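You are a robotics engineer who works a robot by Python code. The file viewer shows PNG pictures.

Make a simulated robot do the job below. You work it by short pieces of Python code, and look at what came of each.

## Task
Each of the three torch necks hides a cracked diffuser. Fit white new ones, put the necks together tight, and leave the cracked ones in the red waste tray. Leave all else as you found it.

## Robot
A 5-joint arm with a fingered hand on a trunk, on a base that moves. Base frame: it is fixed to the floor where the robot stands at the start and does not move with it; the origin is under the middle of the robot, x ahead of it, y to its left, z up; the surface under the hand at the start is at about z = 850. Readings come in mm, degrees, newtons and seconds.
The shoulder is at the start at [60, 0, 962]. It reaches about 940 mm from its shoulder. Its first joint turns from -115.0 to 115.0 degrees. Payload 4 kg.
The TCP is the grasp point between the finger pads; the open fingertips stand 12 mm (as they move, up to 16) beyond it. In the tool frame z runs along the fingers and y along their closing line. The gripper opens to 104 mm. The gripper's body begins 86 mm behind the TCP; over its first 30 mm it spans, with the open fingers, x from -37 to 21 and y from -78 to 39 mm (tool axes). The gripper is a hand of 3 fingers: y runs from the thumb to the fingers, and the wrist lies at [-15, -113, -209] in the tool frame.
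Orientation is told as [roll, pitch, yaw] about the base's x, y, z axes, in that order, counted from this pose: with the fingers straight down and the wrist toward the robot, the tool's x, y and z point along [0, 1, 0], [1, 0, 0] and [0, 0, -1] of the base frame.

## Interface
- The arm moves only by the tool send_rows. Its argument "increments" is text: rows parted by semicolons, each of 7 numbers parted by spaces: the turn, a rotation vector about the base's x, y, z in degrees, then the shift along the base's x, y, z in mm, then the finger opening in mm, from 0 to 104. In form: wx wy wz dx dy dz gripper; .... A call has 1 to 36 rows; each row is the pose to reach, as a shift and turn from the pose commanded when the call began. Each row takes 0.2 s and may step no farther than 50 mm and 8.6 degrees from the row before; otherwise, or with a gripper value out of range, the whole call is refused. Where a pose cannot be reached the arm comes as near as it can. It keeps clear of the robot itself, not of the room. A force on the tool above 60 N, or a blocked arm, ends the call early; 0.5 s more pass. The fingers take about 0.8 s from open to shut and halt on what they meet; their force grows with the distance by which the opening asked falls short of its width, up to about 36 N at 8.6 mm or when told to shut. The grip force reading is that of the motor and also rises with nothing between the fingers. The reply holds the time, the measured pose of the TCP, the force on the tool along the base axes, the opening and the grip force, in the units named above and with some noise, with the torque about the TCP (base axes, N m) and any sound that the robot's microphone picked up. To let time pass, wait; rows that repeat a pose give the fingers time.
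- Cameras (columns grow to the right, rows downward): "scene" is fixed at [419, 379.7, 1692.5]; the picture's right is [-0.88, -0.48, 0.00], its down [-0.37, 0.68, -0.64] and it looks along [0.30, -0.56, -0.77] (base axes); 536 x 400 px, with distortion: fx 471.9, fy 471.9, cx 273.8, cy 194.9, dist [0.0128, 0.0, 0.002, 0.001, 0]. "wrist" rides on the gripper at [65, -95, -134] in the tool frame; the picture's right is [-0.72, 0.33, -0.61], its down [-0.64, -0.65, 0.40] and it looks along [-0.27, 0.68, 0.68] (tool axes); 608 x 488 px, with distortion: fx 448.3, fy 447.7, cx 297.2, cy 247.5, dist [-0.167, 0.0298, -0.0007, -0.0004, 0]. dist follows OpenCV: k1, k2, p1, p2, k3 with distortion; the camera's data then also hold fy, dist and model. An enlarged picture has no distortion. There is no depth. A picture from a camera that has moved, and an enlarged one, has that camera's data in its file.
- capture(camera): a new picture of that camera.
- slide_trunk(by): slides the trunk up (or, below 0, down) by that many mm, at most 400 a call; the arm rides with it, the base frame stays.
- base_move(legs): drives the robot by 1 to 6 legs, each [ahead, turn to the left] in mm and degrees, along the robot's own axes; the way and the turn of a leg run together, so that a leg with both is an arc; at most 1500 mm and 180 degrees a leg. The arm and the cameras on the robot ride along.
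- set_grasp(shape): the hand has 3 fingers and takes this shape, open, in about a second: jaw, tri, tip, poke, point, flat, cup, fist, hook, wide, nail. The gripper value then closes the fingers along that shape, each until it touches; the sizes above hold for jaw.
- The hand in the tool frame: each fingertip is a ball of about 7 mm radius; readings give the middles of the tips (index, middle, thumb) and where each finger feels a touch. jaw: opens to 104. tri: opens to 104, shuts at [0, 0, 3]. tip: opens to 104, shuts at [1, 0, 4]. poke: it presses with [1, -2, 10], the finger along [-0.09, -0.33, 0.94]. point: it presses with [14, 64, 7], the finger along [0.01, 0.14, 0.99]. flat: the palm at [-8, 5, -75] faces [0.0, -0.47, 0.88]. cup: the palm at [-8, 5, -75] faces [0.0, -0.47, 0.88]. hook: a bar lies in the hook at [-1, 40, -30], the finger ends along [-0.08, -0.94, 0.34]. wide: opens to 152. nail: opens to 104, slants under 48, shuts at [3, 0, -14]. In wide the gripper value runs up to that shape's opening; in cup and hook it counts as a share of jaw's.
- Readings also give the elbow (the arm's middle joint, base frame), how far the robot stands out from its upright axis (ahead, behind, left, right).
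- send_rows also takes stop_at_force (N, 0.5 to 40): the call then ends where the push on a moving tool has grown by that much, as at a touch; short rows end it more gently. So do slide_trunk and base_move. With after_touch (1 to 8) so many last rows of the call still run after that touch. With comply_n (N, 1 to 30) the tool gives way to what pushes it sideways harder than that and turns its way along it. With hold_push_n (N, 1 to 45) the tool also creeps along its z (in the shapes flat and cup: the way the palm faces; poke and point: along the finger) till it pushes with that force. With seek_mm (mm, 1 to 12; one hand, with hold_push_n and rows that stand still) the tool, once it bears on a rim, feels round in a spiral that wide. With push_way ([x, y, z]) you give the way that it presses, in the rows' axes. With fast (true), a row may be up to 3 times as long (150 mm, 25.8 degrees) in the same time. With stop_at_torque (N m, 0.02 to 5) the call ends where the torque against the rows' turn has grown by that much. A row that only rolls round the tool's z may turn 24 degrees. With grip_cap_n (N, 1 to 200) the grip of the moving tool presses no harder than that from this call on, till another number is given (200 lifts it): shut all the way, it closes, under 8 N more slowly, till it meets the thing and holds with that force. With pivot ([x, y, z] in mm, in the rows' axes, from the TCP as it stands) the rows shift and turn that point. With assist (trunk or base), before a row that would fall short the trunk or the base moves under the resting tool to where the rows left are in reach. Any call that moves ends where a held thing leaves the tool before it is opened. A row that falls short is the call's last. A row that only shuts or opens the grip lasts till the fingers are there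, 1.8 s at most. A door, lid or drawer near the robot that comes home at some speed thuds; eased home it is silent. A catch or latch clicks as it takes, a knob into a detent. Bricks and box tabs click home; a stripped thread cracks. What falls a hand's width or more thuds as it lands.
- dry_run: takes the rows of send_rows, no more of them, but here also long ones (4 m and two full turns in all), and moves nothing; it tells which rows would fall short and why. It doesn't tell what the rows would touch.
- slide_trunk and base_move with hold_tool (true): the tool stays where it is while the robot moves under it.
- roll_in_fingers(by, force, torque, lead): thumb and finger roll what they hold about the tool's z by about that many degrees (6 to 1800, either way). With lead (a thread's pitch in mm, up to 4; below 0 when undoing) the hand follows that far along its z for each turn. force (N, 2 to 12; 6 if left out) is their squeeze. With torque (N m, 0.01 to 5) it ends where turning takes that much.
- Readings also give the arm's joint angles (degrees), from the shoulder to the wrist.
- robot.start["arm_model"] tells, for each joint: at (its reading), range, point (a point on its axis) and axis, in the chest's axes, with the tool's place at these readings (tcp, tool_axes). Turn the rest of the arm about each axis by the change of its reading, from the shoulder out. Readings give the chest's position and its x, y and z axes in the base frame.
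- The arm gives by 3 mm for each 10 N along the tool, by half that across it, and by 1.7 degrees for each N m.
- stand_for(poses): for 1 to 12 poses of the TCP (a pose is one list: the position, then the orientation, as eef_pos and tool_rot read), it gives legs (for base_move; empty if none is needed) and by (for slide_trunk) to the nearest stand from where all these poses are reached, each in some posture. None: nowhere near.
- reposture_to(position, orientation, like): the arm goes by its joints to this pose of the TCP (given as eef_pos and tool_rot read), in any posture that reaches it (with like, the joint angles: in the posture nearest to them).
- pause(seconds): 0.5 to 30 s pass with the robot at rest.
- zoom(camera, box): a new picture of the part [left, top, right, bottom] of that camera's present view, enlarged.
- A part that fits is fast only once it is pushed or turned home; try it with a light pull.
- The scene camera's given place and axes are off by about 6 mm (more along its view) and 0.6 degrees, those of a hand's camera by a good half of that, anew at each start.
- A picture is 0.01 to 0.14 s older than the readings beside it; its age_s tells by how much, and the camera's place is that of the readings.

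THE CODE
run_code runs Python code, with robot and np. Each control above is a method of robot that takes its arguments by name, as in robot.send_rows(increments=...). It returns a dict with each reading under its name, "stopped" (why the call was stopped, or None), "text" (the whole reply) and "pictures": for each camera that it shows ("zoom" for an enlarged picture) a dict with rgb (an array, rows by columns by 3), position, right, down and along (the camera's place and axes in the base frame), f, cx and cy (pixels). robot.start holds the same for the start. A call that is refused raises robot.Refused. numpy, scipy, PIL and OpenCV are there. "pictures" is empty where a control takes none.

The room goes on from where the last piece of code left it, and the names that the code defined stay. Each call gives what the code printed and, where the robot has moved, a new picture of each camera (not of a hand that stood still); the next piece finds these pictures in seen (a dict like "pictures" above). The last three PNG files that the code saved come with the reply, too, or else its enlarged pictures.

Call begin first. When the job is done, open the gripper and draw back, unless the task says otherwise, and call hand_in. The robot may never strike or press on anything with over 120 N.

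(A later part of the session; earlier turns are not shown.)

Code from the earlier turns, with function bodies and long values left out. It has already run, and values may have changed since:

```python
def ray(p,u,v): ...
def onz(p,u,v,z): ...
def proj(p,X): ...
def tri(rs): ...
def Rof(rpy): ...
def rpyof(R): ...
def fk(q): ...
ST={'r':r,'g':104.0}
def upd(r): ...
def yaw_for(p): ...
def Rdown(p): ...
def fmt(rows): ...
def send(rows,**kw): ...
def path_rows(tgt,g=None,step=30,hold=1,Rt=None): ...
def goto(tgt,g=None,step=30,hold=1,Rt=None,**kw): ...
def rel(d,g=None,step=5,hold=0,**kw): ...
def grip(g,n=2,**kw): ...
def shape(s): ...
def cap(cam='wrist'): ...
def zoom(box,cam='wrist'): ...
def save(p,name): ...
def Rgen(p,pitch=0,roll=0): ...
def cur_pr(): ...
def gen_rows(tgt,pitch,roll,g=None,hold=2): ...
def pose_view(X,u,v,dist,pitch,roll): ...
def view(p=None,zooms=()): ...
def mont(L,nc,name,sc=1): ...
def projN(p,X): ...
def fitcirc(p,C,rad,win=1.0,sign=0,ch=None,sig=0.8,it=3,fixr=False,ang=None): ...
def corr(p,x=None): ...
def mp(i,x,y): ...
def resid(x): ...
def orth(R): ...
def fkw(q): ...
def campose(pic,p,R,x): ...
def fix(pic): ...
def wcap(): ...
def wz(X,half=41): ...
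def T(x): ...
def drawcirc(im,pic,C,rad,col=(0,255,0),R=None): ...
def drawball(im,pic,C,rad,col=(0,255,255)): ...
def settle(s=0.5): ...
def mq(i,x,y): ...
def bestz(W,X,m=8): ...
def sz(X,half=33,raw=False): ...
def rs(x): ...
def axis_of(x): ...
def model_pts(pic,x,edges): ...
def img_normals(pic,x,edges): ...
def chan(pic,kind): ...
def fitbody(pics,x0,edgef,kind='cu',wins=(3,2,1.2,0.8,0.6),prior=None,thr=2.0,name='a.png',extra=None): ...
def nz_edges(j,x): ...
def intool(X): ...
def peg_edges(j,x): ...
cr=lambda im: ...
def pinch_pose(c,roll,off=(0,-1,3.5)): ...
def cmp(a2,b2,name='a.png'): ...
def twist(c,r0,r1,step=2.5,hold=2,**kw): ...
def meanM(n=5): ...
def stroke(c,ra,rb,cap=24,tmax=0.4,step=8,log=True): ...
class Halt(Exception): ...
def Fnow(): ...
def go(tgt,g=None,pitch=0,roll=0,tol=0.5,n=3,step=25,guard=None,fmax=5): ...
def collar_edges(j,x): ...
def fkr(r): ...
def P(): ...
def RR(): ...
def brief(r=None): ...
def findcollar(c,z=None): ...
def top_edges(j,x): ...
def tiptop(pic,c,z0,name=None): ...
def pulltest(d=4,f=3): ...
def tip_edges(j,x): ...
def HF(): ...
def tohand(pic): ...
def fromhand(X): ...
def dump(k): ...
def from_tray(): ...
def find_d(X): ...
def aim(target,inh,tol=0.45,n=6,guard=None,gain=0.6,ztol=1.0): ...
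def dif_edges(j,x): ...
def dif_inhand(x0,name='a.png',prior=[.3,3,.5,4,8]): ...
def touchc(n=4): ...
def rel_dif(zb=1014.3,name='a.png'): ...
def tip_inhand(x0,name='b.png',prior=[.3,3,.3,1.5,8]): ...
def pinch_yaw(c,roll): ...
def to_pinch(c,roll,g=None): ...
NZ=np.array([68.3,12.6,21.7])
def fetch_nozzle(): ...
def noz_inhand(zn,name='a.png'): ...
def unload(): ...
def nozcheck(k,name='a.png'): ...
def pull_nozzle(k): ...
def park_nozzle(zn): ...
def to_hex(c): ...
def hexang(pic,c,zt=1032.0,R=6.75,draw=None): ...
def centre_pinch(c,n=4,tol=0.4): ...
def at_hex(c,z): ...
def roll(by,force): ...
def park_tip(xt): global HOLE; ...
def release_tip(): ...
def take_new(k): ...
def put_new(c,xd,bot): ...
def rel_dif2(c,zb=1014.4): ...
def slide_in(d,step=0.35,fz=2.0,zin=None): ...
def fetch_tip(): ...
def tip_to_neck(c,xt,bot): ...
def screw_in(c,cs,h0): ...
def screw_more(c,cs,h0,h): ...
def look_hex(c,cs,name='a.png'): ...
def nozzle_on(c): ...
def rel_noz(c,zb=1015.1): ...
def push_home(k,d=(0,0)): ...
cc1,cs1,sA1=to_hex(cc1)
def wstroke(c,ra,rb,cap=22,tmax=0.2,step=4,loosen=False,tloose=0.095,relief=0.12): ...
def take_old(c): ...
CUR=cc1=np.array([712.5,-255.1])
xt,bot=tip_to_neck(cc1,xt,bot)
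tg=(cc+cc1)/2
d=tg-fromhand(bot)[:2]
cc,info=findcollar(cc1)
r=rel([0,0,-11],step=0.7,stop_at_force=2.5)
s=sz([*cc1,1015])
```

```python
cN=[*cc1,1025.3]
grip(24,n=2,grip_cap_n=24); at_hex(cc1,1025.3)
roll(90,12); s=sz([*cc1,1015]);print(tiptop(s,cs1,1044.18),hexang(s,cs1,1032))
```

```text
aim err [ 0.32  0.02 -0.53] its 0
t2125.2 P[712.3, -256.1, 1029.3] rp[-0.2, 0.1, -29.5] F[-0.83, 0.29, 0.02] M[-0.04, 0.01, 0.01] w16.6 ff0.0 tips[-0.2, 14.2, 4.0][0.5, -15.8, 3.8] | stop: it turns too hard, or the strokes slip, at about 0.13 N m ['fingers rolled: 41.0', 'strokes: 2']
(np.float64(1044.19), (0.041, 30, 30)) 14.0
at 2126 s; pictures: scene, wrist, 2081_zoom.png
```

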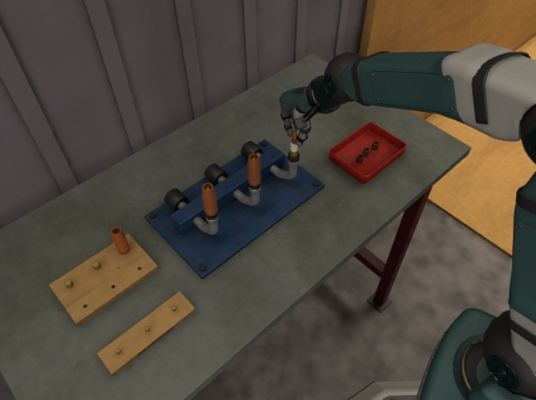

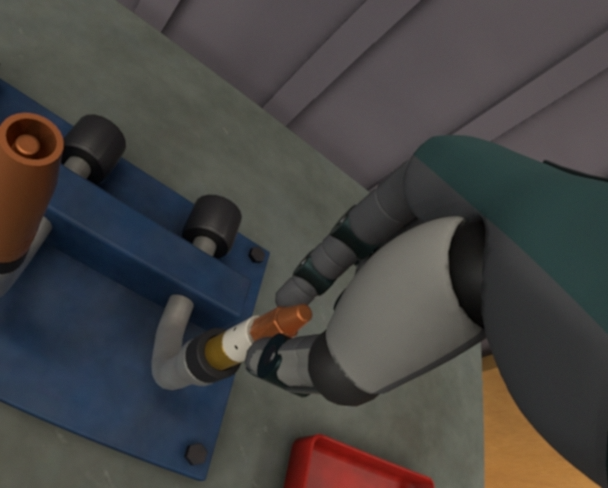

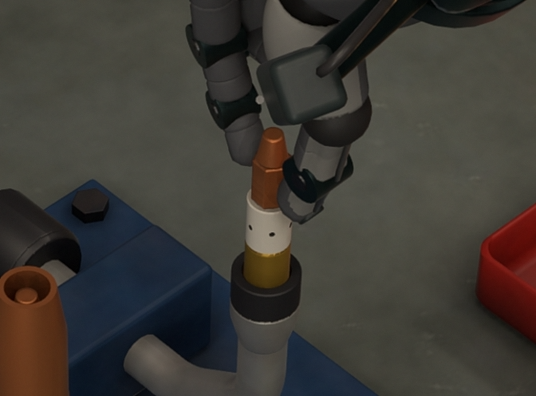

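```python
grip(24,n=2); roll(90,12)
a,b=look_hex(cc1,cs1)
print([(r,round(pinch_yaw(cN,r),1)) for r in range(-56,30,8)])
```

```text
t2133.8 P[712.4, -256.1, 1029.3] rp[-0.2, 0.1, -29.5] F[0.1, -1.06, 0.15] M[0.02, 0.0, 0.01] w16.8 ff0.0 tips[1.0, 14.3, 3.8][0.8, -16.7, 2.6] | stop: it turns too hard, or the strokes slip, at about 0.17 N m ['fingers rolled: 32.0', 'strokes: 2']
hex wrist 24.0 scene 28.0
[(-56, np.float64(16.0)), (-48, np.float64(10.4)), (-40, np.float64(4.3)), (-32, np.float64(-2.1)), (-24, np.float64(-8.8)), (-16, np.float64(-15.6)), (-8, np.float64(-22.6)), (0, np.float64(-29.5)), (8, np.float64(-36.4)), (16, np.float64(-43.3)), (24, np.float64(-50.0))]
at 2137 s; pictures: scene, wrist, a.png
```

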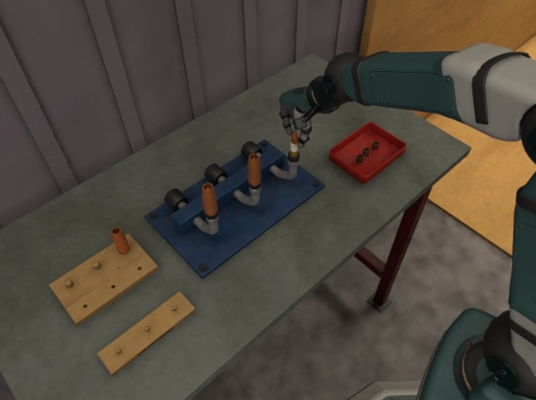

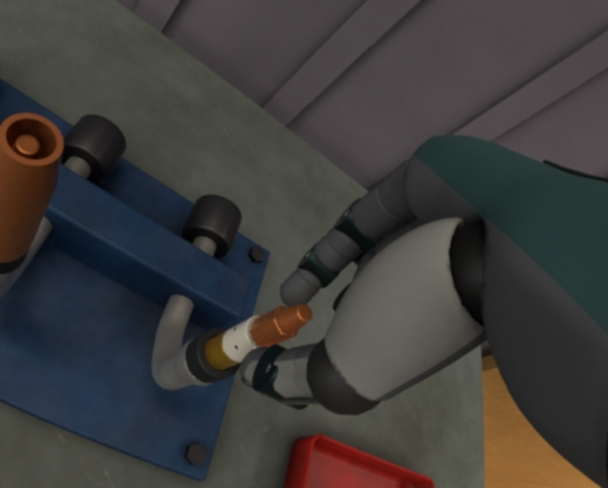

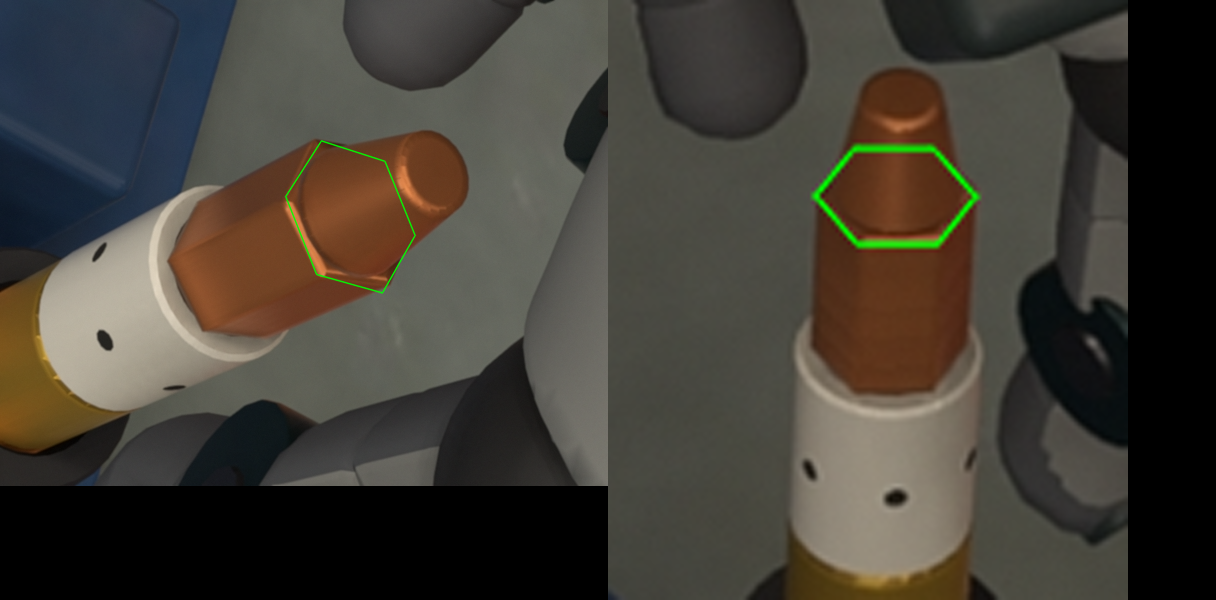

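```python
try:
    out=wstroke(cN,-40,-12,cap=22,tmax=0.185);print(np.round(out,3))
    a,b=look_hex(cc1,cs1)
except Halt as e: print('HALT',e)
brief()
```

```text
pinch off by [ 0.37  0.07 -0.56] (0.082, 75, 88)
 roll -40 Mz -0.01 F [-1.3 -1.7  0.1] tips [1.3, 10.4, 3.0] [1.2, -10.0, 2.3] touch [[1.3, 7.7, 3.1], None, [-0.5, -4.5, 2.6]] []
 roll -36 Mz 0.058 F [ 1.1 -3.2 -0. ] tips [1.1, 11.4, 2.1] [0.0, -9.5, 1.7] touch [[1.2, 6.6, 3.4], None, [-0.6, -5.5, 2.3]] []
 roll -32 Mz 0.058 F [-0.3 -2.8 -0. ] tips [1.8, 10.0, 2.6] [0.0, -9.5, 1.7] touch [[0.7, 7.4, 2.7], None, [-0.6, -4.5, 1.9]] []
 roll -28 Mz 0.08 F [-1.3 -2.3  0.1] tips [1.8, 10.0, 2.6] [0.0, -9.5, 1.7] touch [[0.0, 5.9, 2.7], None, [1.7, -6.0, 2.2]] []
 roll -24 Mz 0.135 F [-0.   0.5 -1.6] tips [1.8, 10.0, 2.6] [0.0, -9.5, 1.7] touch [[0.1, 6.0, 3.2], None, [1.2, -6.1, 1.9]] []
 roll -20 Mz 0.145 F [ 0.2 -1.3 -2.6] tips [1.8, 10.0, 2.6] [0.0, -9.5, 1.7] touch [[0.2, 7.2, 2.7], None, [0.9, -5.7, 2.0]] []
 roll -16 Mz 0.152 F [ 1.1  0.4 -0.3] tips [1.8, 10.0, 2.6] [1.6, -10.2, 2.9] touch [[-0.1, 6.0, 3.9], None, [1.8, -5.3, 1.9]] []
 roll -12 Mz 0.155 F [ 2.   1.2 -0.1] tips [1.8, 10.0, 2.6] [1.6, -10.2, 2.9] touch [[0.1, 7.0, 3.2], None, [1.8, -5.4, 1.5]] []
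end peak 0.155
[-0.01   0.058  0.058  0.08   0.135  0.145  0.152  0.155]
hex wrist 16.0 scene 24.0
t2187.3 P[713.4, -255.2, 1029.6] rp[0.0, -0.0, -29.6] F[0.14, 0.06, -0.03] M[-0.03, -0.04, 0.0] w25.1 ff0.0 tips[1.9, 19.6, 3.8][0.3, -20.3, 3.1] | stop: None
at 2187 s; pictures: scene, wrist, a.png
```

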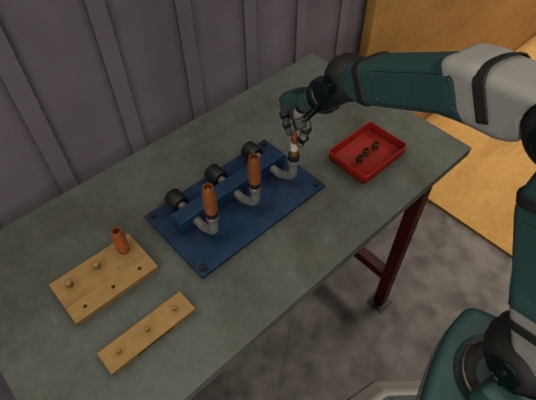

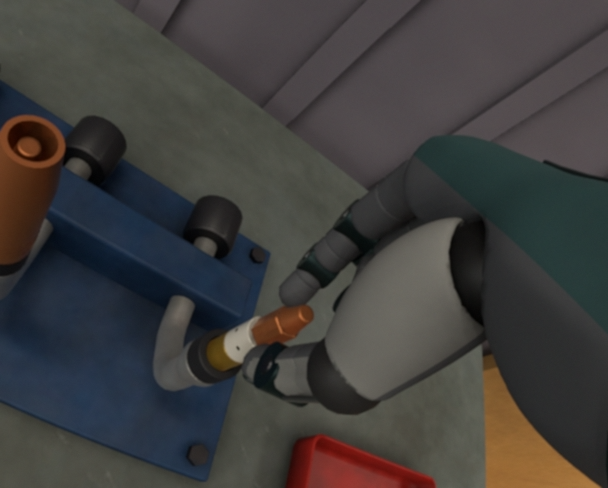

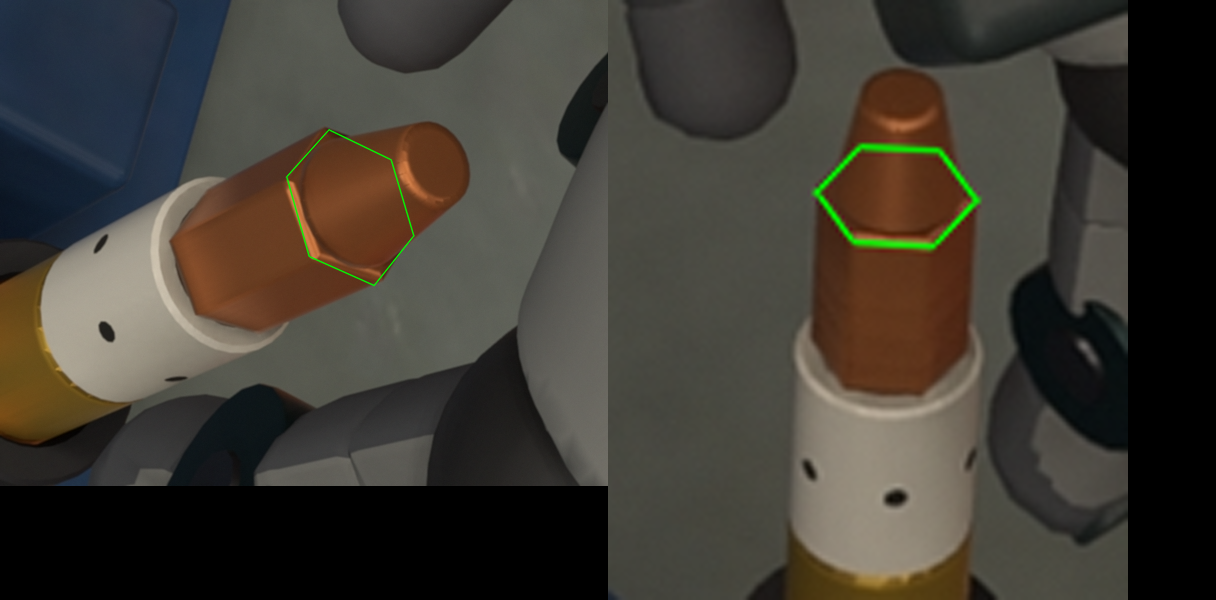

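```python
try:
    out=wstroke(cN,-31,9,cap=22,tmax=0.185);print(np.round(out,3))
    a,b=look_hex(cc1,cs1)
except Halt as e: print('HALT',e)
brief()
```

```text
pinch off by [0.6  0.6  0.15] (0.085, 70, 88)
 roll -31 Mz -0.008 F [ 0.9 -1.  -0.1] tips [1.2, 9.9, 3.9] [-0.6, -9.6, 2.0] touch [[1.0, 6.2, 4.2], None, [-0.1, -3.7, 3.2]] []
 roll -27 Mz 0.01 F [ 0.  -2.  -0.3] tips [1.2, 9.9, 3.9] [-0.6, -9.6, 2.0] touch [[0.7, 6.4, 3.9], None, [0.1, -6.3, 2.9]] []
 roll -23 Mz 0.045 F [ 2.6 -0.8  0.1] tips [1.2, 9.9, 3.9] [-0.9, -8.8, 1.9] touch [[0.9, 5.4, 3.7], None, [0.0, -4.8, 2.3]] []
 roll -19 Mz 0.07 F [ 2.5 -1.5 -0.2] tips [1.2, 9.9, 3.9] [0.2, -10.1, 1.9] touch [[0.5, 5.1, 4.0], None, [-0.1, -5.9, 2.0]] []
 roll -15 Mz 0.11 F [ 1.7 -1.2 -0.4] tips [1.2, 9.9, 3.9] [-0.5, -9.7, 3.1] touch [[0.8, 6.1, 4.4], None, [-0.2, -5.6, 1.9]] []
 roll -11 Mz 0.122 F [ 1.6 -2.2 -0.4] tips [0.8, 10.4, 3.6] [-0.7, -10.6, 2.7] touch [[0.1, 6.5, 4.2], None, [1.0, -6.0, 3.4]] []
 roll -7 Mz 0.152 F [ 1.8 -1.9  0. ] tips [1.2, 9.0, 2.9] [-0.7, -10.6, 2.7] touch [[0.2, 6.2, 3.9], None, [1.7, -6.7, 2.9]] []
 roll -3 Mz 0.188 F [ 1.2 -2.5  0.4] tips [1.2, 9.0, 2.9] [-0.7, -10.6, 2.7] touch [[-0.2, 6.1, 3.9], None, [1.1, -5.5, 3.1]] []
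torque peak 0.188
[-0.008  0.01   0.045  0.07   0.11   0.122  0.152  0.188]
hex wrist 22.0 scene 19.0
t2234.1 P[712.4, -255.8, 1028.4] rp[-0.1, -0.0, -29.6] F[-0.13, -0.19, -0.01] M[0.0, 0.0, 0.02] w19.7 ff0.1 tips[0.0, 18.6, 4.2][-0.3, -19.0, 3.1] | stop: None
at 2234 s; pictures: scene, wrist, a.png
```

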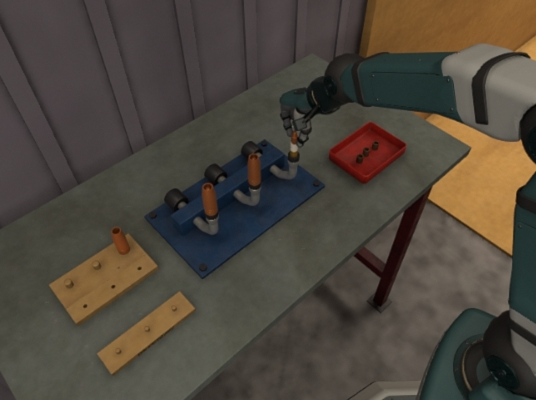

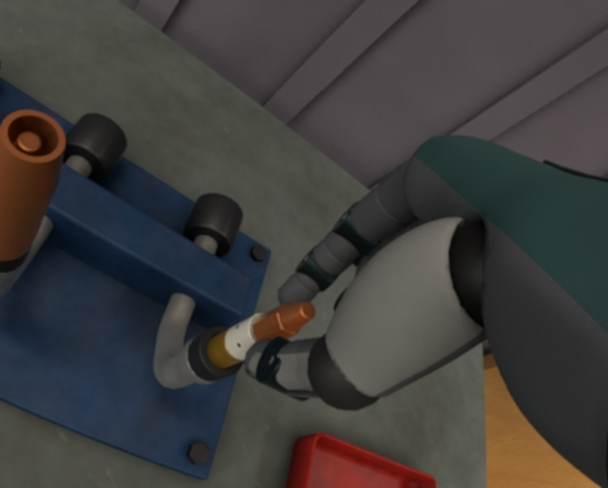

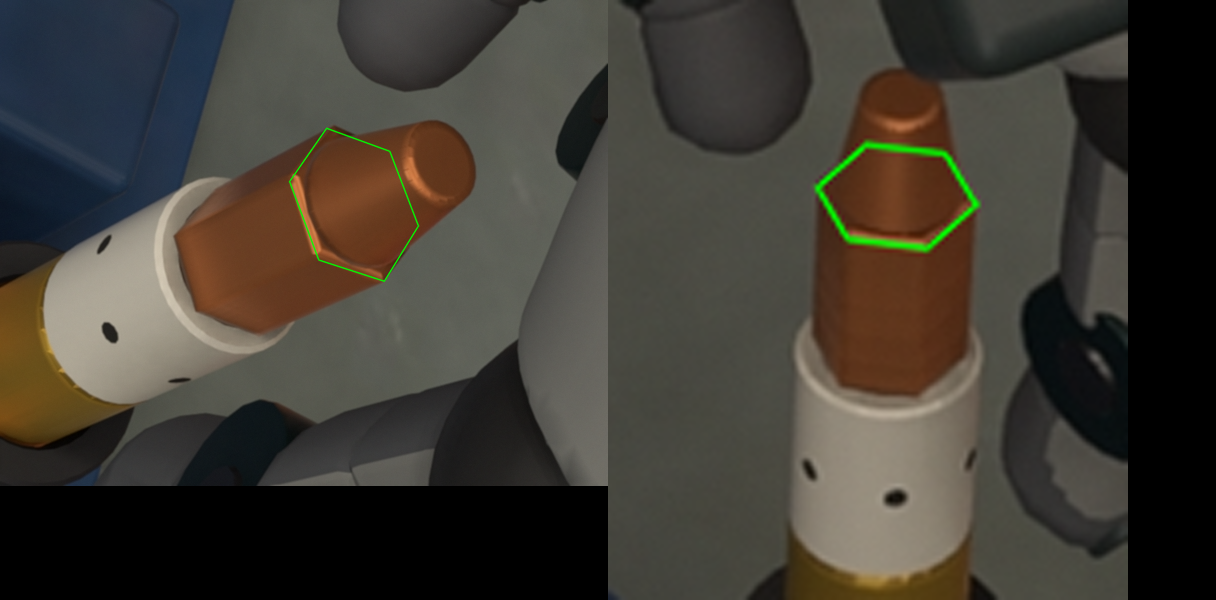

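```python
try:
    out=wstroke(cN,-26,14,cap=22,tmax=0.195);print(np.round(out,3))
    a,b=look_hex(cc1,cs1)
except Halt as e: print('HALT',e)
brief()
```

```text
pinch off by [ 0.16 -0.21  0.02] (0.086, 76, 87)
 roll -26 Mz -0.008 F [ 1.6 -0.3  0. ] tips [2.0, 9.6, 4.6] [1.2, -11.4, 3.4] touch [[0.9, 5.4, 4.4], None, [-0.3, -6.6, 2.8]] []
 roll -22 Mz 0.012 F [-0.2 -1.  -0. ] tips [2.0, 9.6, 4.6] [0.4, -11.2, 3.2] touch [[1.0, 4.6, 3.6], None, [0.3, -6.4, 3.2]] []
 roll -18 Mz 0.008 F [2.1 1.7 0. ] tips [2.0, 9.6, 4.6] [0.4, -11.2, 3.2] touch [[-0.1, 4.6, 3.6], None, [0.2, -7.6, 2.1]] []
 roll -14 Mz 0.05 F [ 0.6  1.9 -0.1] tips [2.0, 9.6, 4.6] [0.8, -11.3, 3.3] touch [[0.5, 5.4, 4.5], None, [0.0, -7.2, 3.5]] []
 roll -10 Mz 0.098 F [ 1.8 -0.6 -0.1] tips [2.0, 9.6, 4.6] [-1.0, -11.3, 2.6] touch [[-0.1, 5.4, 4.2], None, [-0.2, -6.8, 3.0]] []
 roll -6 Mz 0.145 F [ 2.9  0.8 -0.1] tips [2.0, 9.6, 4.6] [-1.0, -11.3, 2.6] touch [[0.4, 4.8, 4.1], None, [0.0, -7.0, 2.8]] []
 roll -2 Mz 0.152 F [ 0.9  0.8 -0.2] tips [2.1, 9.2, 5.3] [0.3, -12.7, 2.9] touch [[1.1, 4.8, 5.4], None, [1.2, -7.4, 2.4]] []
 roll 2 Mz 0.143 F [ 0.7 -1.1  0.2] tips [1.1, 9.3, 5.0] [0.3, -12.7, 2.9] touch [[1.2, 5.4, 4.8], None, [2.0, -7.4, 2.6]] []
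 roll 6 Mz 0.18 F [ 1.2 -1.4 -0.3] tips [1.0, 9.2, 4.2] [0.3, -12.8, 3.5] touch [[-0.1, 5.4, 4.2], None, [1.8, -6.9, 2.5]] []
 roll 10 Mz 0.178 F [1.1 0.2 0. ] tips [0.8, 8.4, 3.9] [0.3, -12.8, 3.5] touch [[0.0, 4.9, 4.5], None, [2.7, -7.7, 2.8]] []
 roll 14 Mz 0.208 F [ 0.6 -1.1 -0.4] tips [0.8, 8.4, 3.9] [0.3, -12.8, 3.5] touch [[-0.1, 4.2, 3.8], None, [2.0, -7.7, 2.6]] []
torque peak 0.208
[-0.008  0.012  0.008  0.05   0.098  0.145  0.152  0.143  0.18   0.178
  0.208]
hex wrist 5.0 scene 10.0
t2288.8 P[712.5, -255.9, 1028.4] rp[-0.1, 0.2, -29.5] F[0.03, -0.1, -0.16] M[-0.02, 0.02, -0.06] w21.8 ff0.1 tips[0.0, 18.7, 3.9][-0.6, -18.9, 3.7] | stop: None
at 2289 s; pictures: scene, wrist, a.png
```

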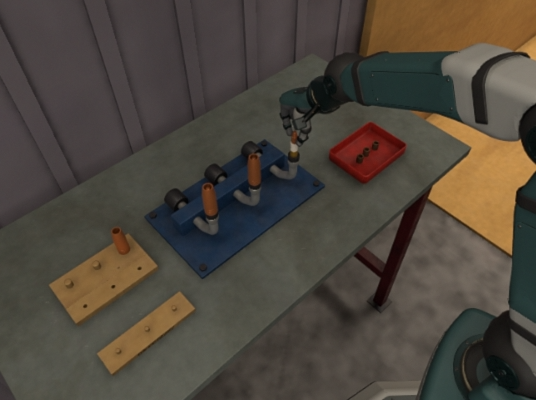

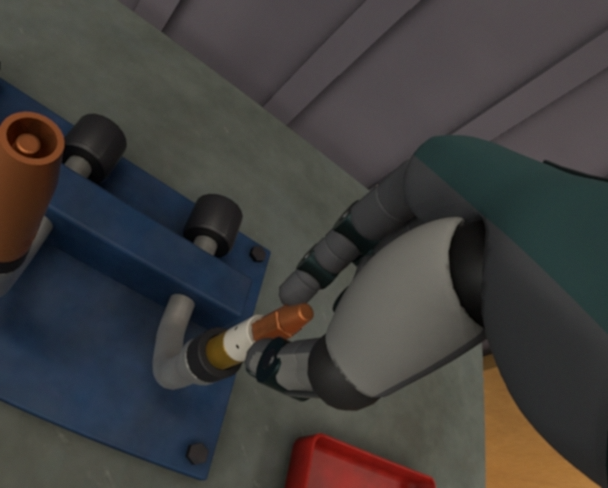

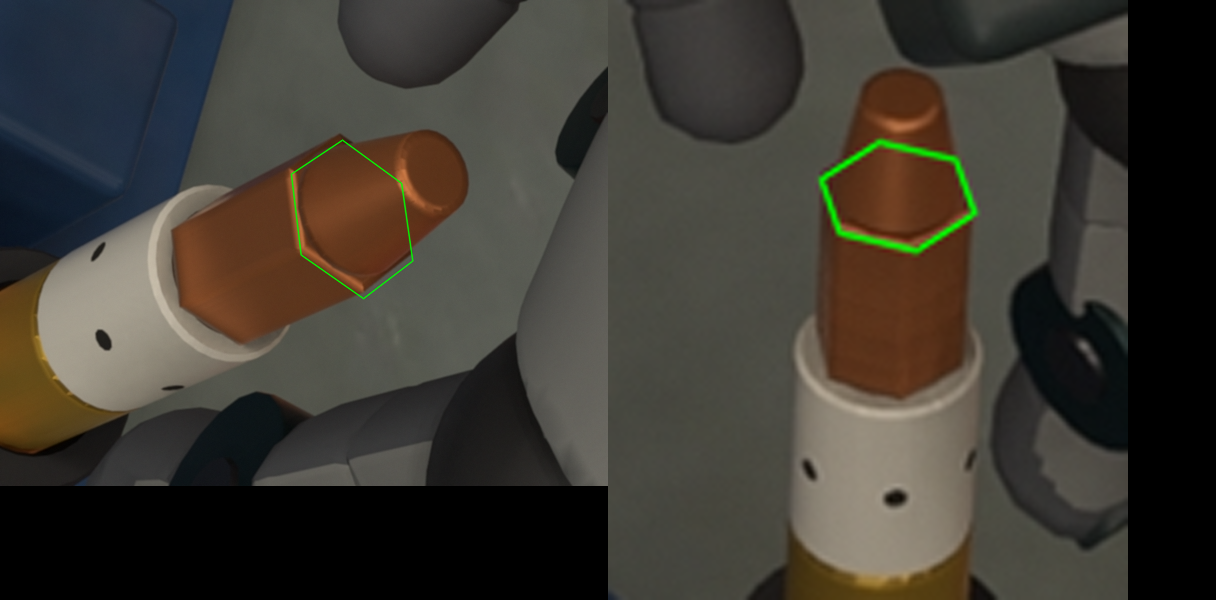

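```python
grip(30,n=2);r=rel([0,0,40],step=4,stop_at_force=6);print(r['stopped']);p=P();go([p[0],p[1],1105],n=0,step=15);brief()
```

```text
None
t2293.2 P[712.1, -257.0, 1107.5] rp[-0.2, 0.1, -29.5] F[-0.06, -0.19, 0.04] M[0.02, -0.01, -0.01] w32.3 ff0.0 tips[-0.4, 21.9, 4.3][0.0, -22.8, 3.6] | stop: None 
at 2293 s; pictures: scene, wrist
```

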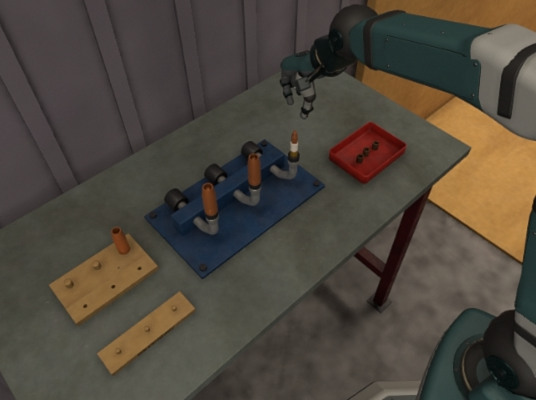

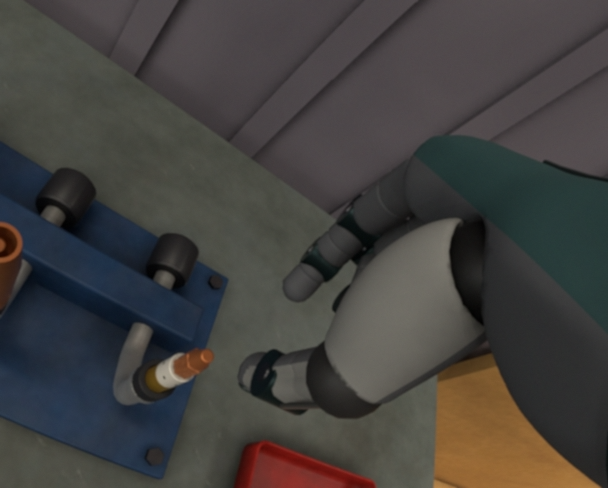

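```python
c=cc1
zn=fetch_nozzle()
p=P();go([p[0],p[1],1020],n=0,step=20);go([870,-10,1128],n=0,step=20);go([c[0]+2,c[1],1128],n=0,step=20);go([c[0]+2,c[1],1110],tol=1);settle();brief()
xn,botn=noz_inhand(zn,name='b.png')
print(fromhand(botn).round(1))
mont([wz([*c,1050],95),sz([*c,1050])],2,'a.png')
```

```text
nozzle [943.    55.84 933.3 ] 7.37 0.005259970093191679 72
aim err [0.31 0.48 0.92] its 5
t2312.5 P[944.2, 55.8, 908.1] rp[-0.1, -0.1, 3.4] F[-0.18, -0.01, -0.47] M[-0.02, 0.0, 0.01] w45.8 ff0.0 tips[9.3, 30.6, 3.3][-0.3, -31.5, 2.4] | stop: None 
t2315.3 P[944.2, 55.8, 908.1] rp[-0.1, -0.1, 3.4] F[-0.17, 0.01, -0.45] M[0.0, 0.03, 0.0] w16.0 ff9.2 tips[10.1, 14.6, 3.6][0.6, -16.3, 3.5] | stop: None ['touch: [[5.8, 10.5, 3.6], [-6.8, 12.5, 3.2], [-0.1, -11.0, 3.6]]']
t2318.6 P[945.3, 55.8, 937.6] rp[-0.1, -0.1, 3.4] F[-0.3, -0.41, -1.13] M[-0.03, 0.0, 0.0] w15.5 ff10.4 tips[9.6, 14.1, 3.6][0.6, -16.3, 3.5] | stop: None ['touch: [[7.7, 11.1, 3.8], [-7.0, 12.7, 3.8], [-1.6, -10.2, 3.7]]']
t2327.9 P[714.5, -254.9, 1110.7] rp[-0.1, 0.0, -29.3] F[0.07, -0.57, -1.16] M[0.01, 0.01, -0.05] w16.7 ff9.7 tips[8.9, 13.7, 4.6][0.6, -16.3, 3.5] | stop: None ['touch: [[5.4, 9.8, 3.7], [-6.6, 11.7, 2.7], [-0.2, -10.8, 3.2]]']
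nozzle in hand [ 2.37 -0.23 22.08  0.21  2.23] (0.051, 62, 66) bottom [  2.12  -2.88 -46.17]
[ 714.9 -258.5 1064.5]
at 2328 s; pictures: scene, wrist, b.png, a.png
```

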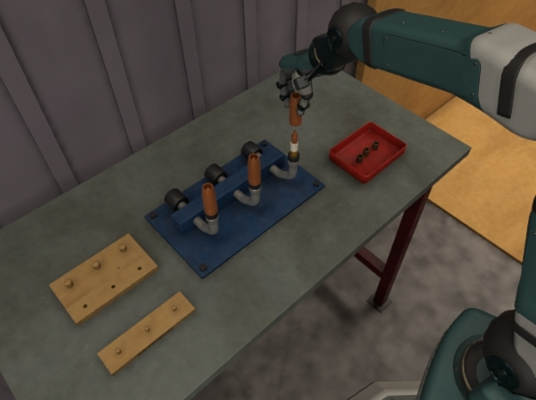

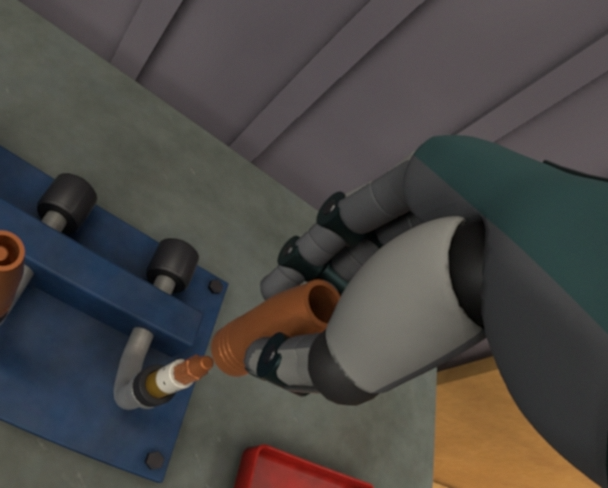

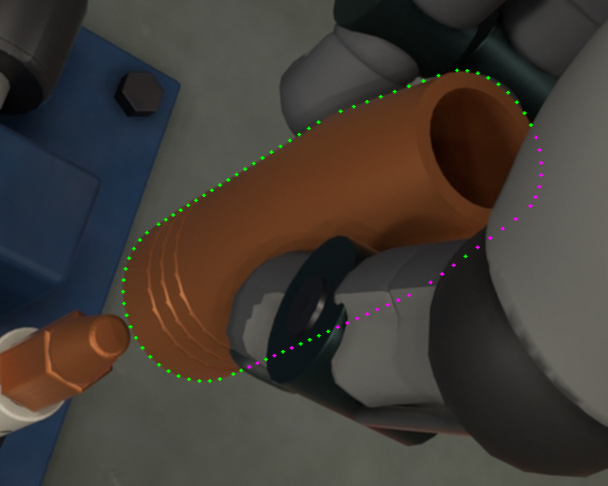

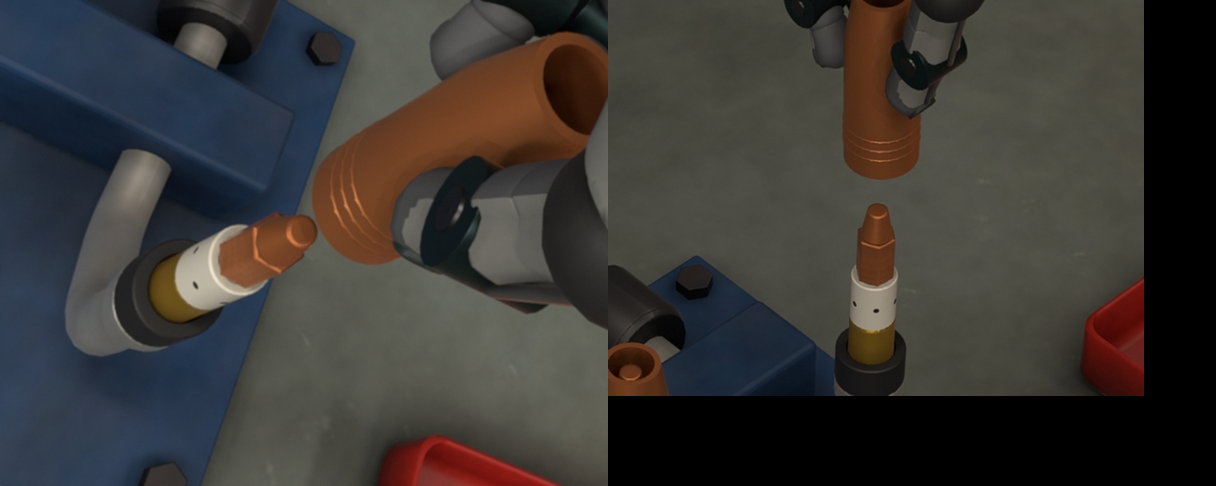

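```python
def noz2(x0,zc,name='b.png',prior=[3,3,3,4,4]):
    w=wz([*c,zc-15],115);s=sz([*c,zc-20])
    s=dict(s);s['position']=s['position']+np.array([*(cc1-cs1),0])
    x,info=fitbody([w,s],x0,nz_edges,kind='red',prior=prior,wins=(4,3,2,1.2,0.8,0.6),name=name)
    b=x[:3]-NZ[0]*axis_of(x)
    try: cw=findcollar(c,w);cs_=findcollar(c,s)
    except Exception as e: cw=cs_=None
    print('top',x.round(2),info,'bottom',b.round(2),'collar',cw,cs_)
    H=HF();print('in hand top',(H.T@(x[:3]-P())).round(2),'bottom',(H.T@(b-P())).round(2))
    return x,b
x,b=noz2([*fromhand([0,-0.5,24]),0,0],1100)
```

```text
top [ 7.1275e+02 -2.5023e+02  1.1380e+03  5.7000e-01  4.1800e+00] (0.166, 78, 130) bottom [ 712.08 -255.21 1069.89] collar (array([ 713.0899575, -255.0335516]), (0.092, 79, 88)) (array([ 718.81064503, -269.76447777]), (0.071, 8, 9))
in hand top [-3.79  3.15 27.3 ] bottom [ -1.93  -1.37 -40.82]
at 2328 s; pictures: b.png
```

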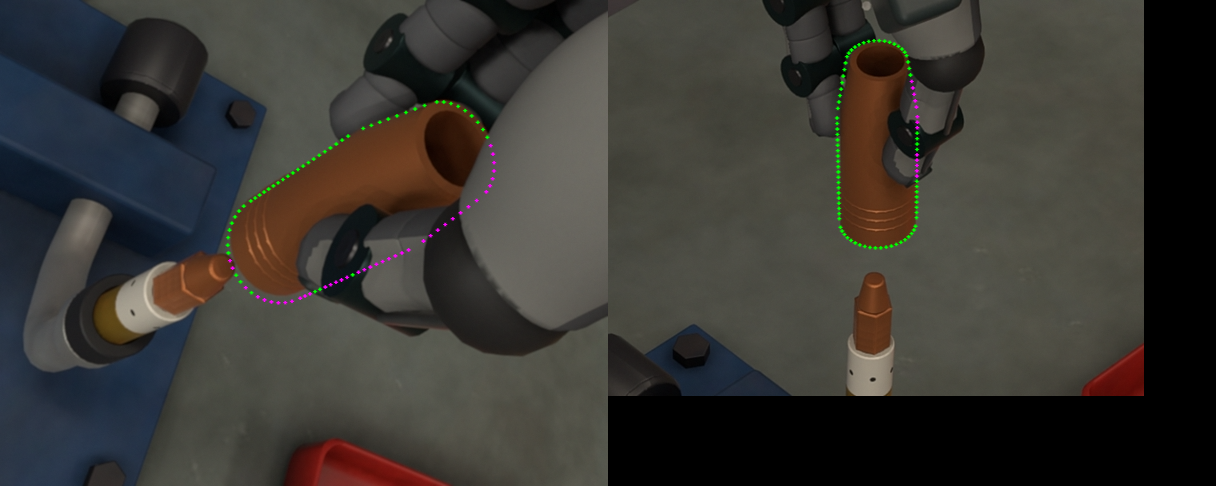

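```python
w=wz([*c,1100],100);s=sz([*c,1085]);ims=[]
for z_ in (zn,zn-1.5):
    x,info=fitbody([tohand(w)],[0,0.5,z_,0,0],nz_edges,kind='red',prior=[3,3,.005,4,5],wins=(3,2,1.2,0.8,0.6),name=None);ims+=ST['ims']
    b=x[:3]-NZ[0]*axis_of(x);print('wrist',x.round(2),info,b.round(2),'world',fromhand(x[:3]).round(1),fromhand(b).round(1))
    x,info=fitbody([s],[*fromhand([0,0.5,z_]),0,0],nz_edges,kind='red',prior=[3,3,.005,4,5],wins=(3,2,1.2,0.8,0.6),name=None);ims+=ST['ims']
    b=x[:3]-NZ[0]*axis_of(x);print('scene',x.round(2),info,b.round(2))
mont(ims[:2],2,'b.png');brief()
```

```text
wrist [-0.71  1.26 25.22 -1.23  2.65] (0.082, 58, 63) [  0.76  -1.9  -42.99] world [ 714.5 -253.4 1135.9] [ 714.2 -257.  1067.7]
scene [ 7.12940e+02 -2.53710e+02  1.13592e+03  1.00000e-02  3.86000e+00] (0.094, 59, 77) [ 712.93 -258.3  1067.78]
wrist [ 0.83  0.56 23.72 -0.51  2.44] (0.089, 60, 64) [  1.44  -2.35 -44.52] world [ 715.5 -254.8 1134.4] [ 714.5 -257.7 1066.2]
scene [ 7.13760e+02 -2.55490e+02  1.13442e+03  1.40000e-01  3.58000e+00] (0.055, 64, 77) [ 713.59 -259.76 1066.26]
t2327.9 P[714.5, -254.9, 1110.7] rp[-0.1, 0.0, -29.3] F[0.07, -0.57, -1.16] M[0.01, 0.01, -0.05] w16.7 ff9.7 tips[8.9, 13.7, 4.6][0.6, -16.3, 3.5] | stop: None ['touch: [[5.4, 9.8, 3.7], [-6.6, 11.7, 2.7], [-0.2, -10.8, 3.2]]']
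at 2328 s; pictures: b.png
```

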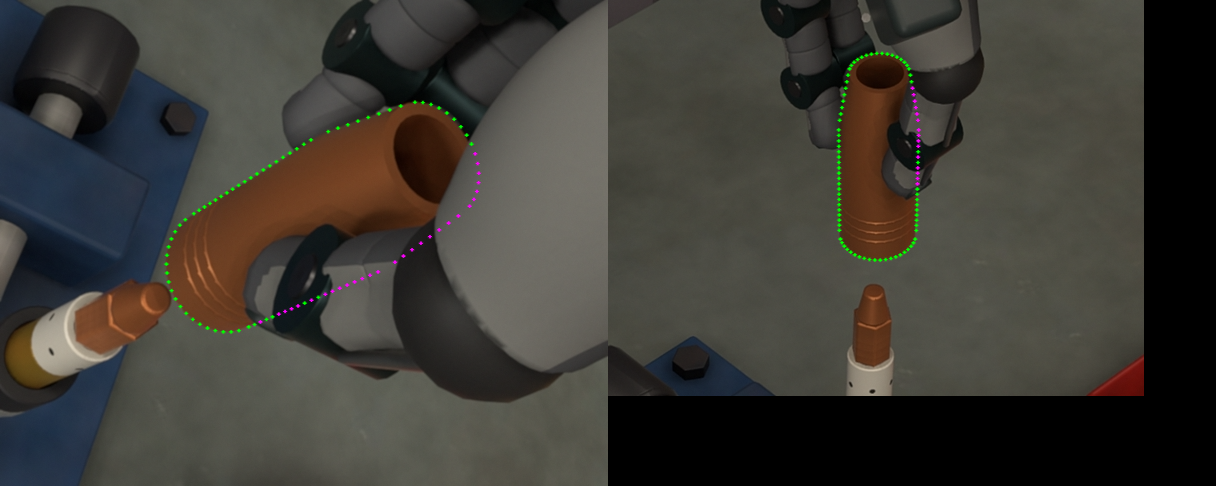

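```python
botn=np.array([0.6,-1.9,-43.0])
aim([*c,1048],botn);brief()
rel([0,0,-28],step=2.5,stop_at_force=4);brief()
print('bottom',fromhand(botn).round(1), ST['r']['stopped'])
if not ST['r']['stopped']:
    aim([*c,1019],botn,n=3);print(findcollar(c));settle();brief()
    zb=fromhand(botn)[2];print(rel_noz(c,zb))
```

```text
aim err [-0.   -0.14  0.25] its 2
t2330.0 P[713.0, -252.9, 1090.7] rp[-0.1, 0.0, -29.2] F[0.14, 0.16, -1.24] M[0.0, -0.02, 0.01] w16.7 ff9.7 tips[8.9, 13.7, 4.6][0.6, -16.3, 3.5] | stop: None ['touch: [[6.2, 10.3, 3.8], [-7.0, 11.6, 2.6], [0.1, -10.5, 3.5]]']
t2332.9 P[712.3, -252.6, 1062.9] rp[-0.1, 0.1, -29.2] F[0.5, -0.4, -0.5] M[-0.03, 0.0, -0.01] w15.1 ff10.5 tips[8.9, 15.2, 4.9][0.7, -16.1, 4.8] | stop: None ['touch: [[6.6, 10.9, 3.2], [-8.1, 11.8, 3.4], [-0.3, -10.6, 2.4]]']
bottom [ 711.8 -254.6 1019.9] None
aim err [0.01 0.95 0.72] its 2
(array([ 712.30779145, -254.84861551]), (0.092, 80, 88))
t2336.5 P[713.0, -254.1, 1061.3] rp[-0.1, 0.1, -29.3] F[0.12, -0.09, -1.09] M[0.01, -0.02, -0.01] w15.2 ff9.6 tips[8.6, 15.0, 4.4][0.0, -16.0, 3.2] | stop: None ['touch: [[6.0, 9.5, 4.2], [-7.5, 11.8, 2.8], [-0.7, -10.2, 2.7]]']
bottom offset [ 0.61 -1.45] top offset [0.13 2.12] (0.083, 83, 88) (0.087, 57, 60)
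bottom offset [ 0.19 -1.86] top offset [-0.36  1.87] (0.062, 71, 88) (0.028, 63, 65)
[ 0.39944268 -1.65561241]
at 2336 s; pictures: scene, wrist, b.png
```

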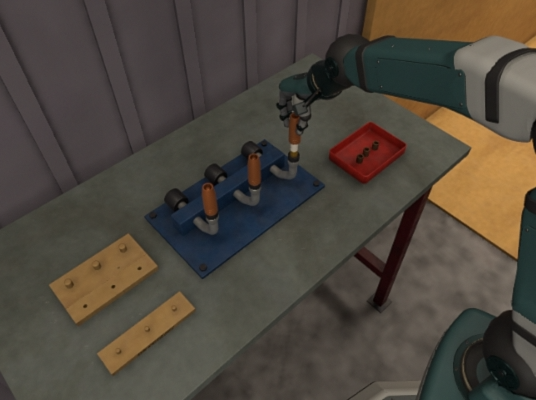

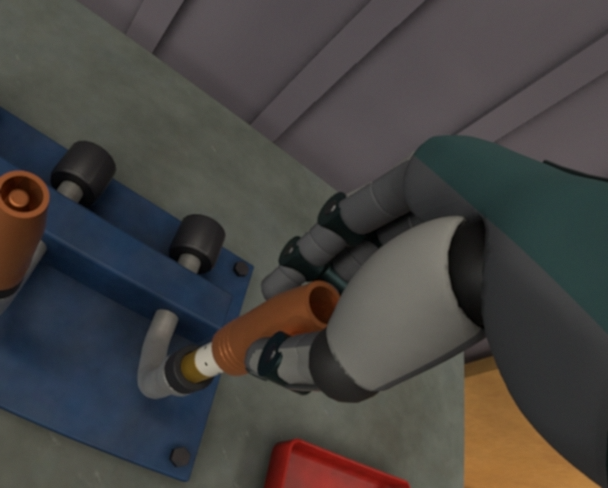

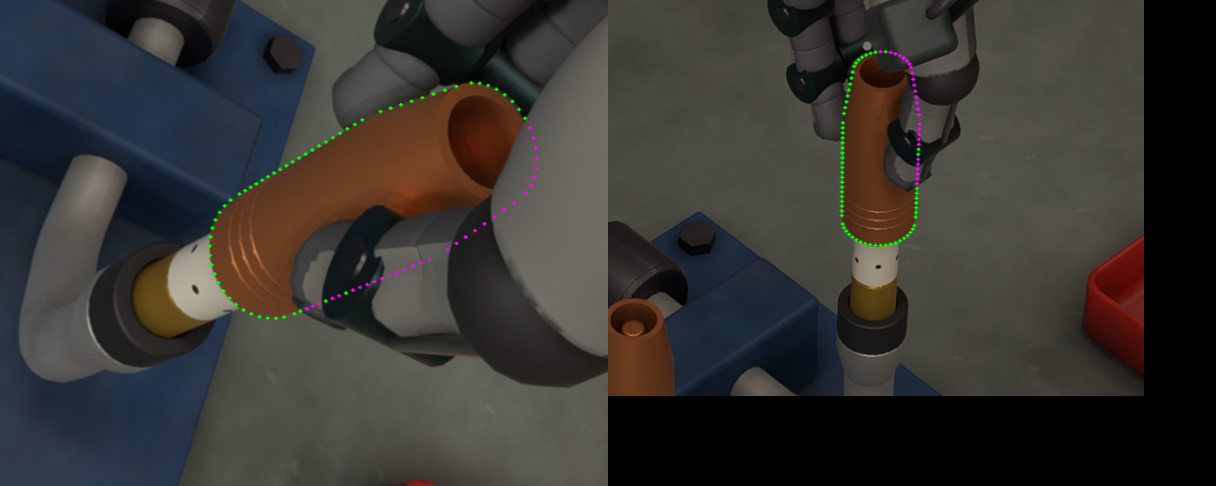

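```python
rel([-0.3,1.3,0],step=0.5,hold=2);settle();brief()
r=rel([0,0,-9],step=1,stop_at_force=3.5);settle();brief();print('bottom',fromhand(botn).round(1),r['stopped'])
print(rel_noz(c,fromhand(botn)[2]))
```

```text
t2338.2 P[713.3, -251.9, 1061.8] rp[-0.0, 0.0, -29.3] F[-0.15, -0.43, -0.96] M[0.03, 0.03, -0.02] w15.2 ff9.9 tips[8.6, 15.0, 4.4][0.0, -16.0, 3.2] | stop: None ['touch: [[5.8, 10.2, 4.1], [-8.0, 11.9, 2.6], [-1.0, -11.1, 2.8]]']
t2341.1 P[713.9, -252.4, 1053.8] rp[-0.1, 0.0, -29.2] F[0.02, -0.22, -1.3] M[0.01, 0.0, -0.03] w14.0 ff10.3 tips[9.6, 13.7, 4.5][0.0, -16.0, 3.2] | stop: None ['touch: [[7.1, 9.4, 4.1], [-7.3, 12.0, 3.6], [-1.3, -10.0, 3.2]]']
bottom [ 713.5 -254.4 1010.8] None
bottom offset [0.34 0.33] top offset [1.6  5.08] (0.081, 79, 88) (0.095, 60, 67)
bottom offset [-0.11  0.38] top offset [0.93 5.19] (0.065, 70, 88) (0.046, 63, 70)
[0.11803294 0.35673694]
at 2341 s; pictures: scene, wrist, b.png
```

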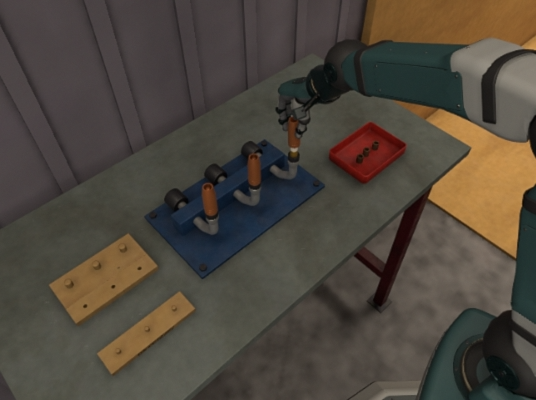

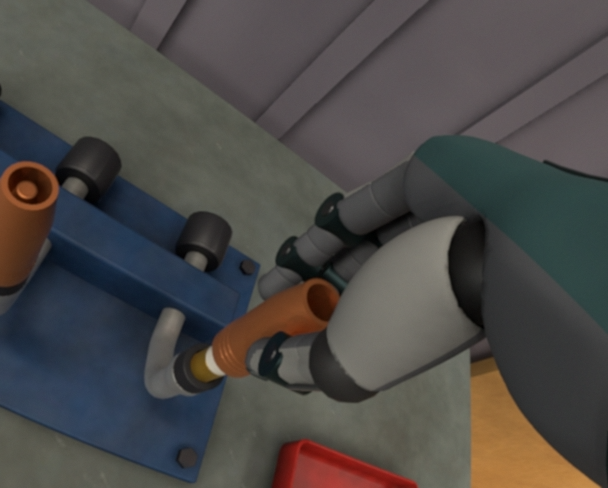

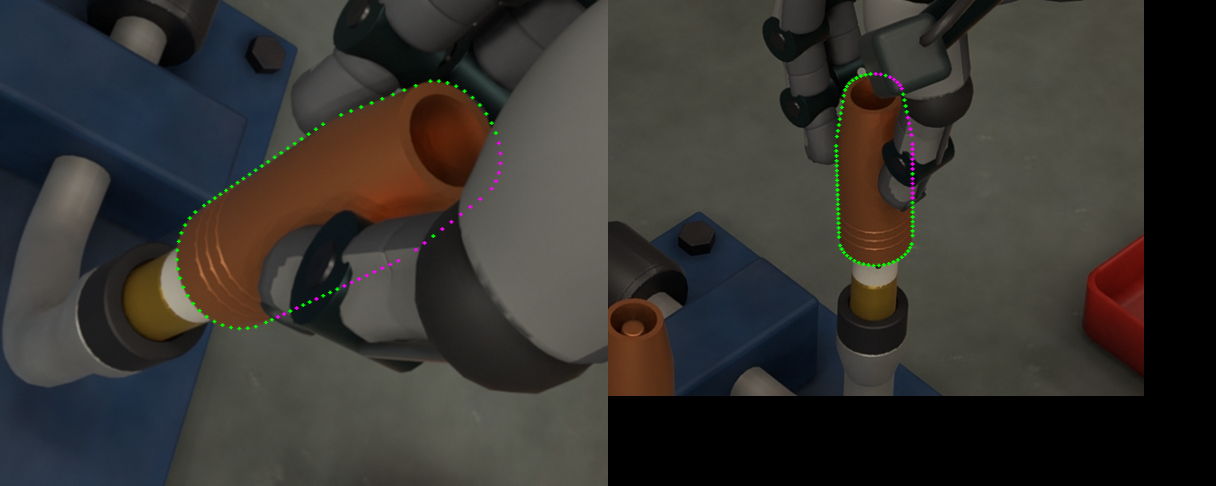

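```python
r=rel([-0.3,-1.0,-5],step=1,stop_at_force=3.5);settle();brief()
r=rel([-0.5,-1.8,-3],step=0.7,stop_at_force=3.5);settle();brief();print('bottom',fromhand(botn).round(1),r['stopped'])
print(rel_noz(c,fromhand(botn)[2]))
```

```text
t2343.3 P[713.1, -253.0, 1047.5] rp[-0.1, 0.0, -29.3] F[0.09, 0.18, -1.04] M[-0.01, 0.0, -0.01] w14.6 ff10.0 tips[9.2, 14.4, 4.4][0.3, -16.3, 3.0] | stop: None ['touch: [[6.0, 10.7, 4.1], [-7.0, 11.7, 2.8], [-0.3, -10.5, 3.3]]']
t2345.4 P[713.0, -254.0, 1044.4] rp[-0.1, 0.1, -29.3] F[-0.31, -0.13, -0.95] M[0.06, 0.03, 0.01] w14.6 ff10.3 tips[9.5, 14.0, 3.8][0.5, -15.0, 3.3] | stop: None ['touch: [[6.4, 9.8, 4.0], [-7.0, 12.2, 2.7], [-0.6, -9.7, 3.0]]']
bottom [ 712.5 -255.9 1001.4] None
bottom offset [-0.05 -0.19] top offset [0.54 1.1 ] (0.087, 69, 77) (0.08, 57, 64)
bottom offset [-0.2  -0.95] top offset [-1.19  4.12] (0.063, 73, 88) (0.078, 54, 69)
[-0.1238197  -0.57150234]
at 2345 s; pictures: scene, wrist, b.png
```

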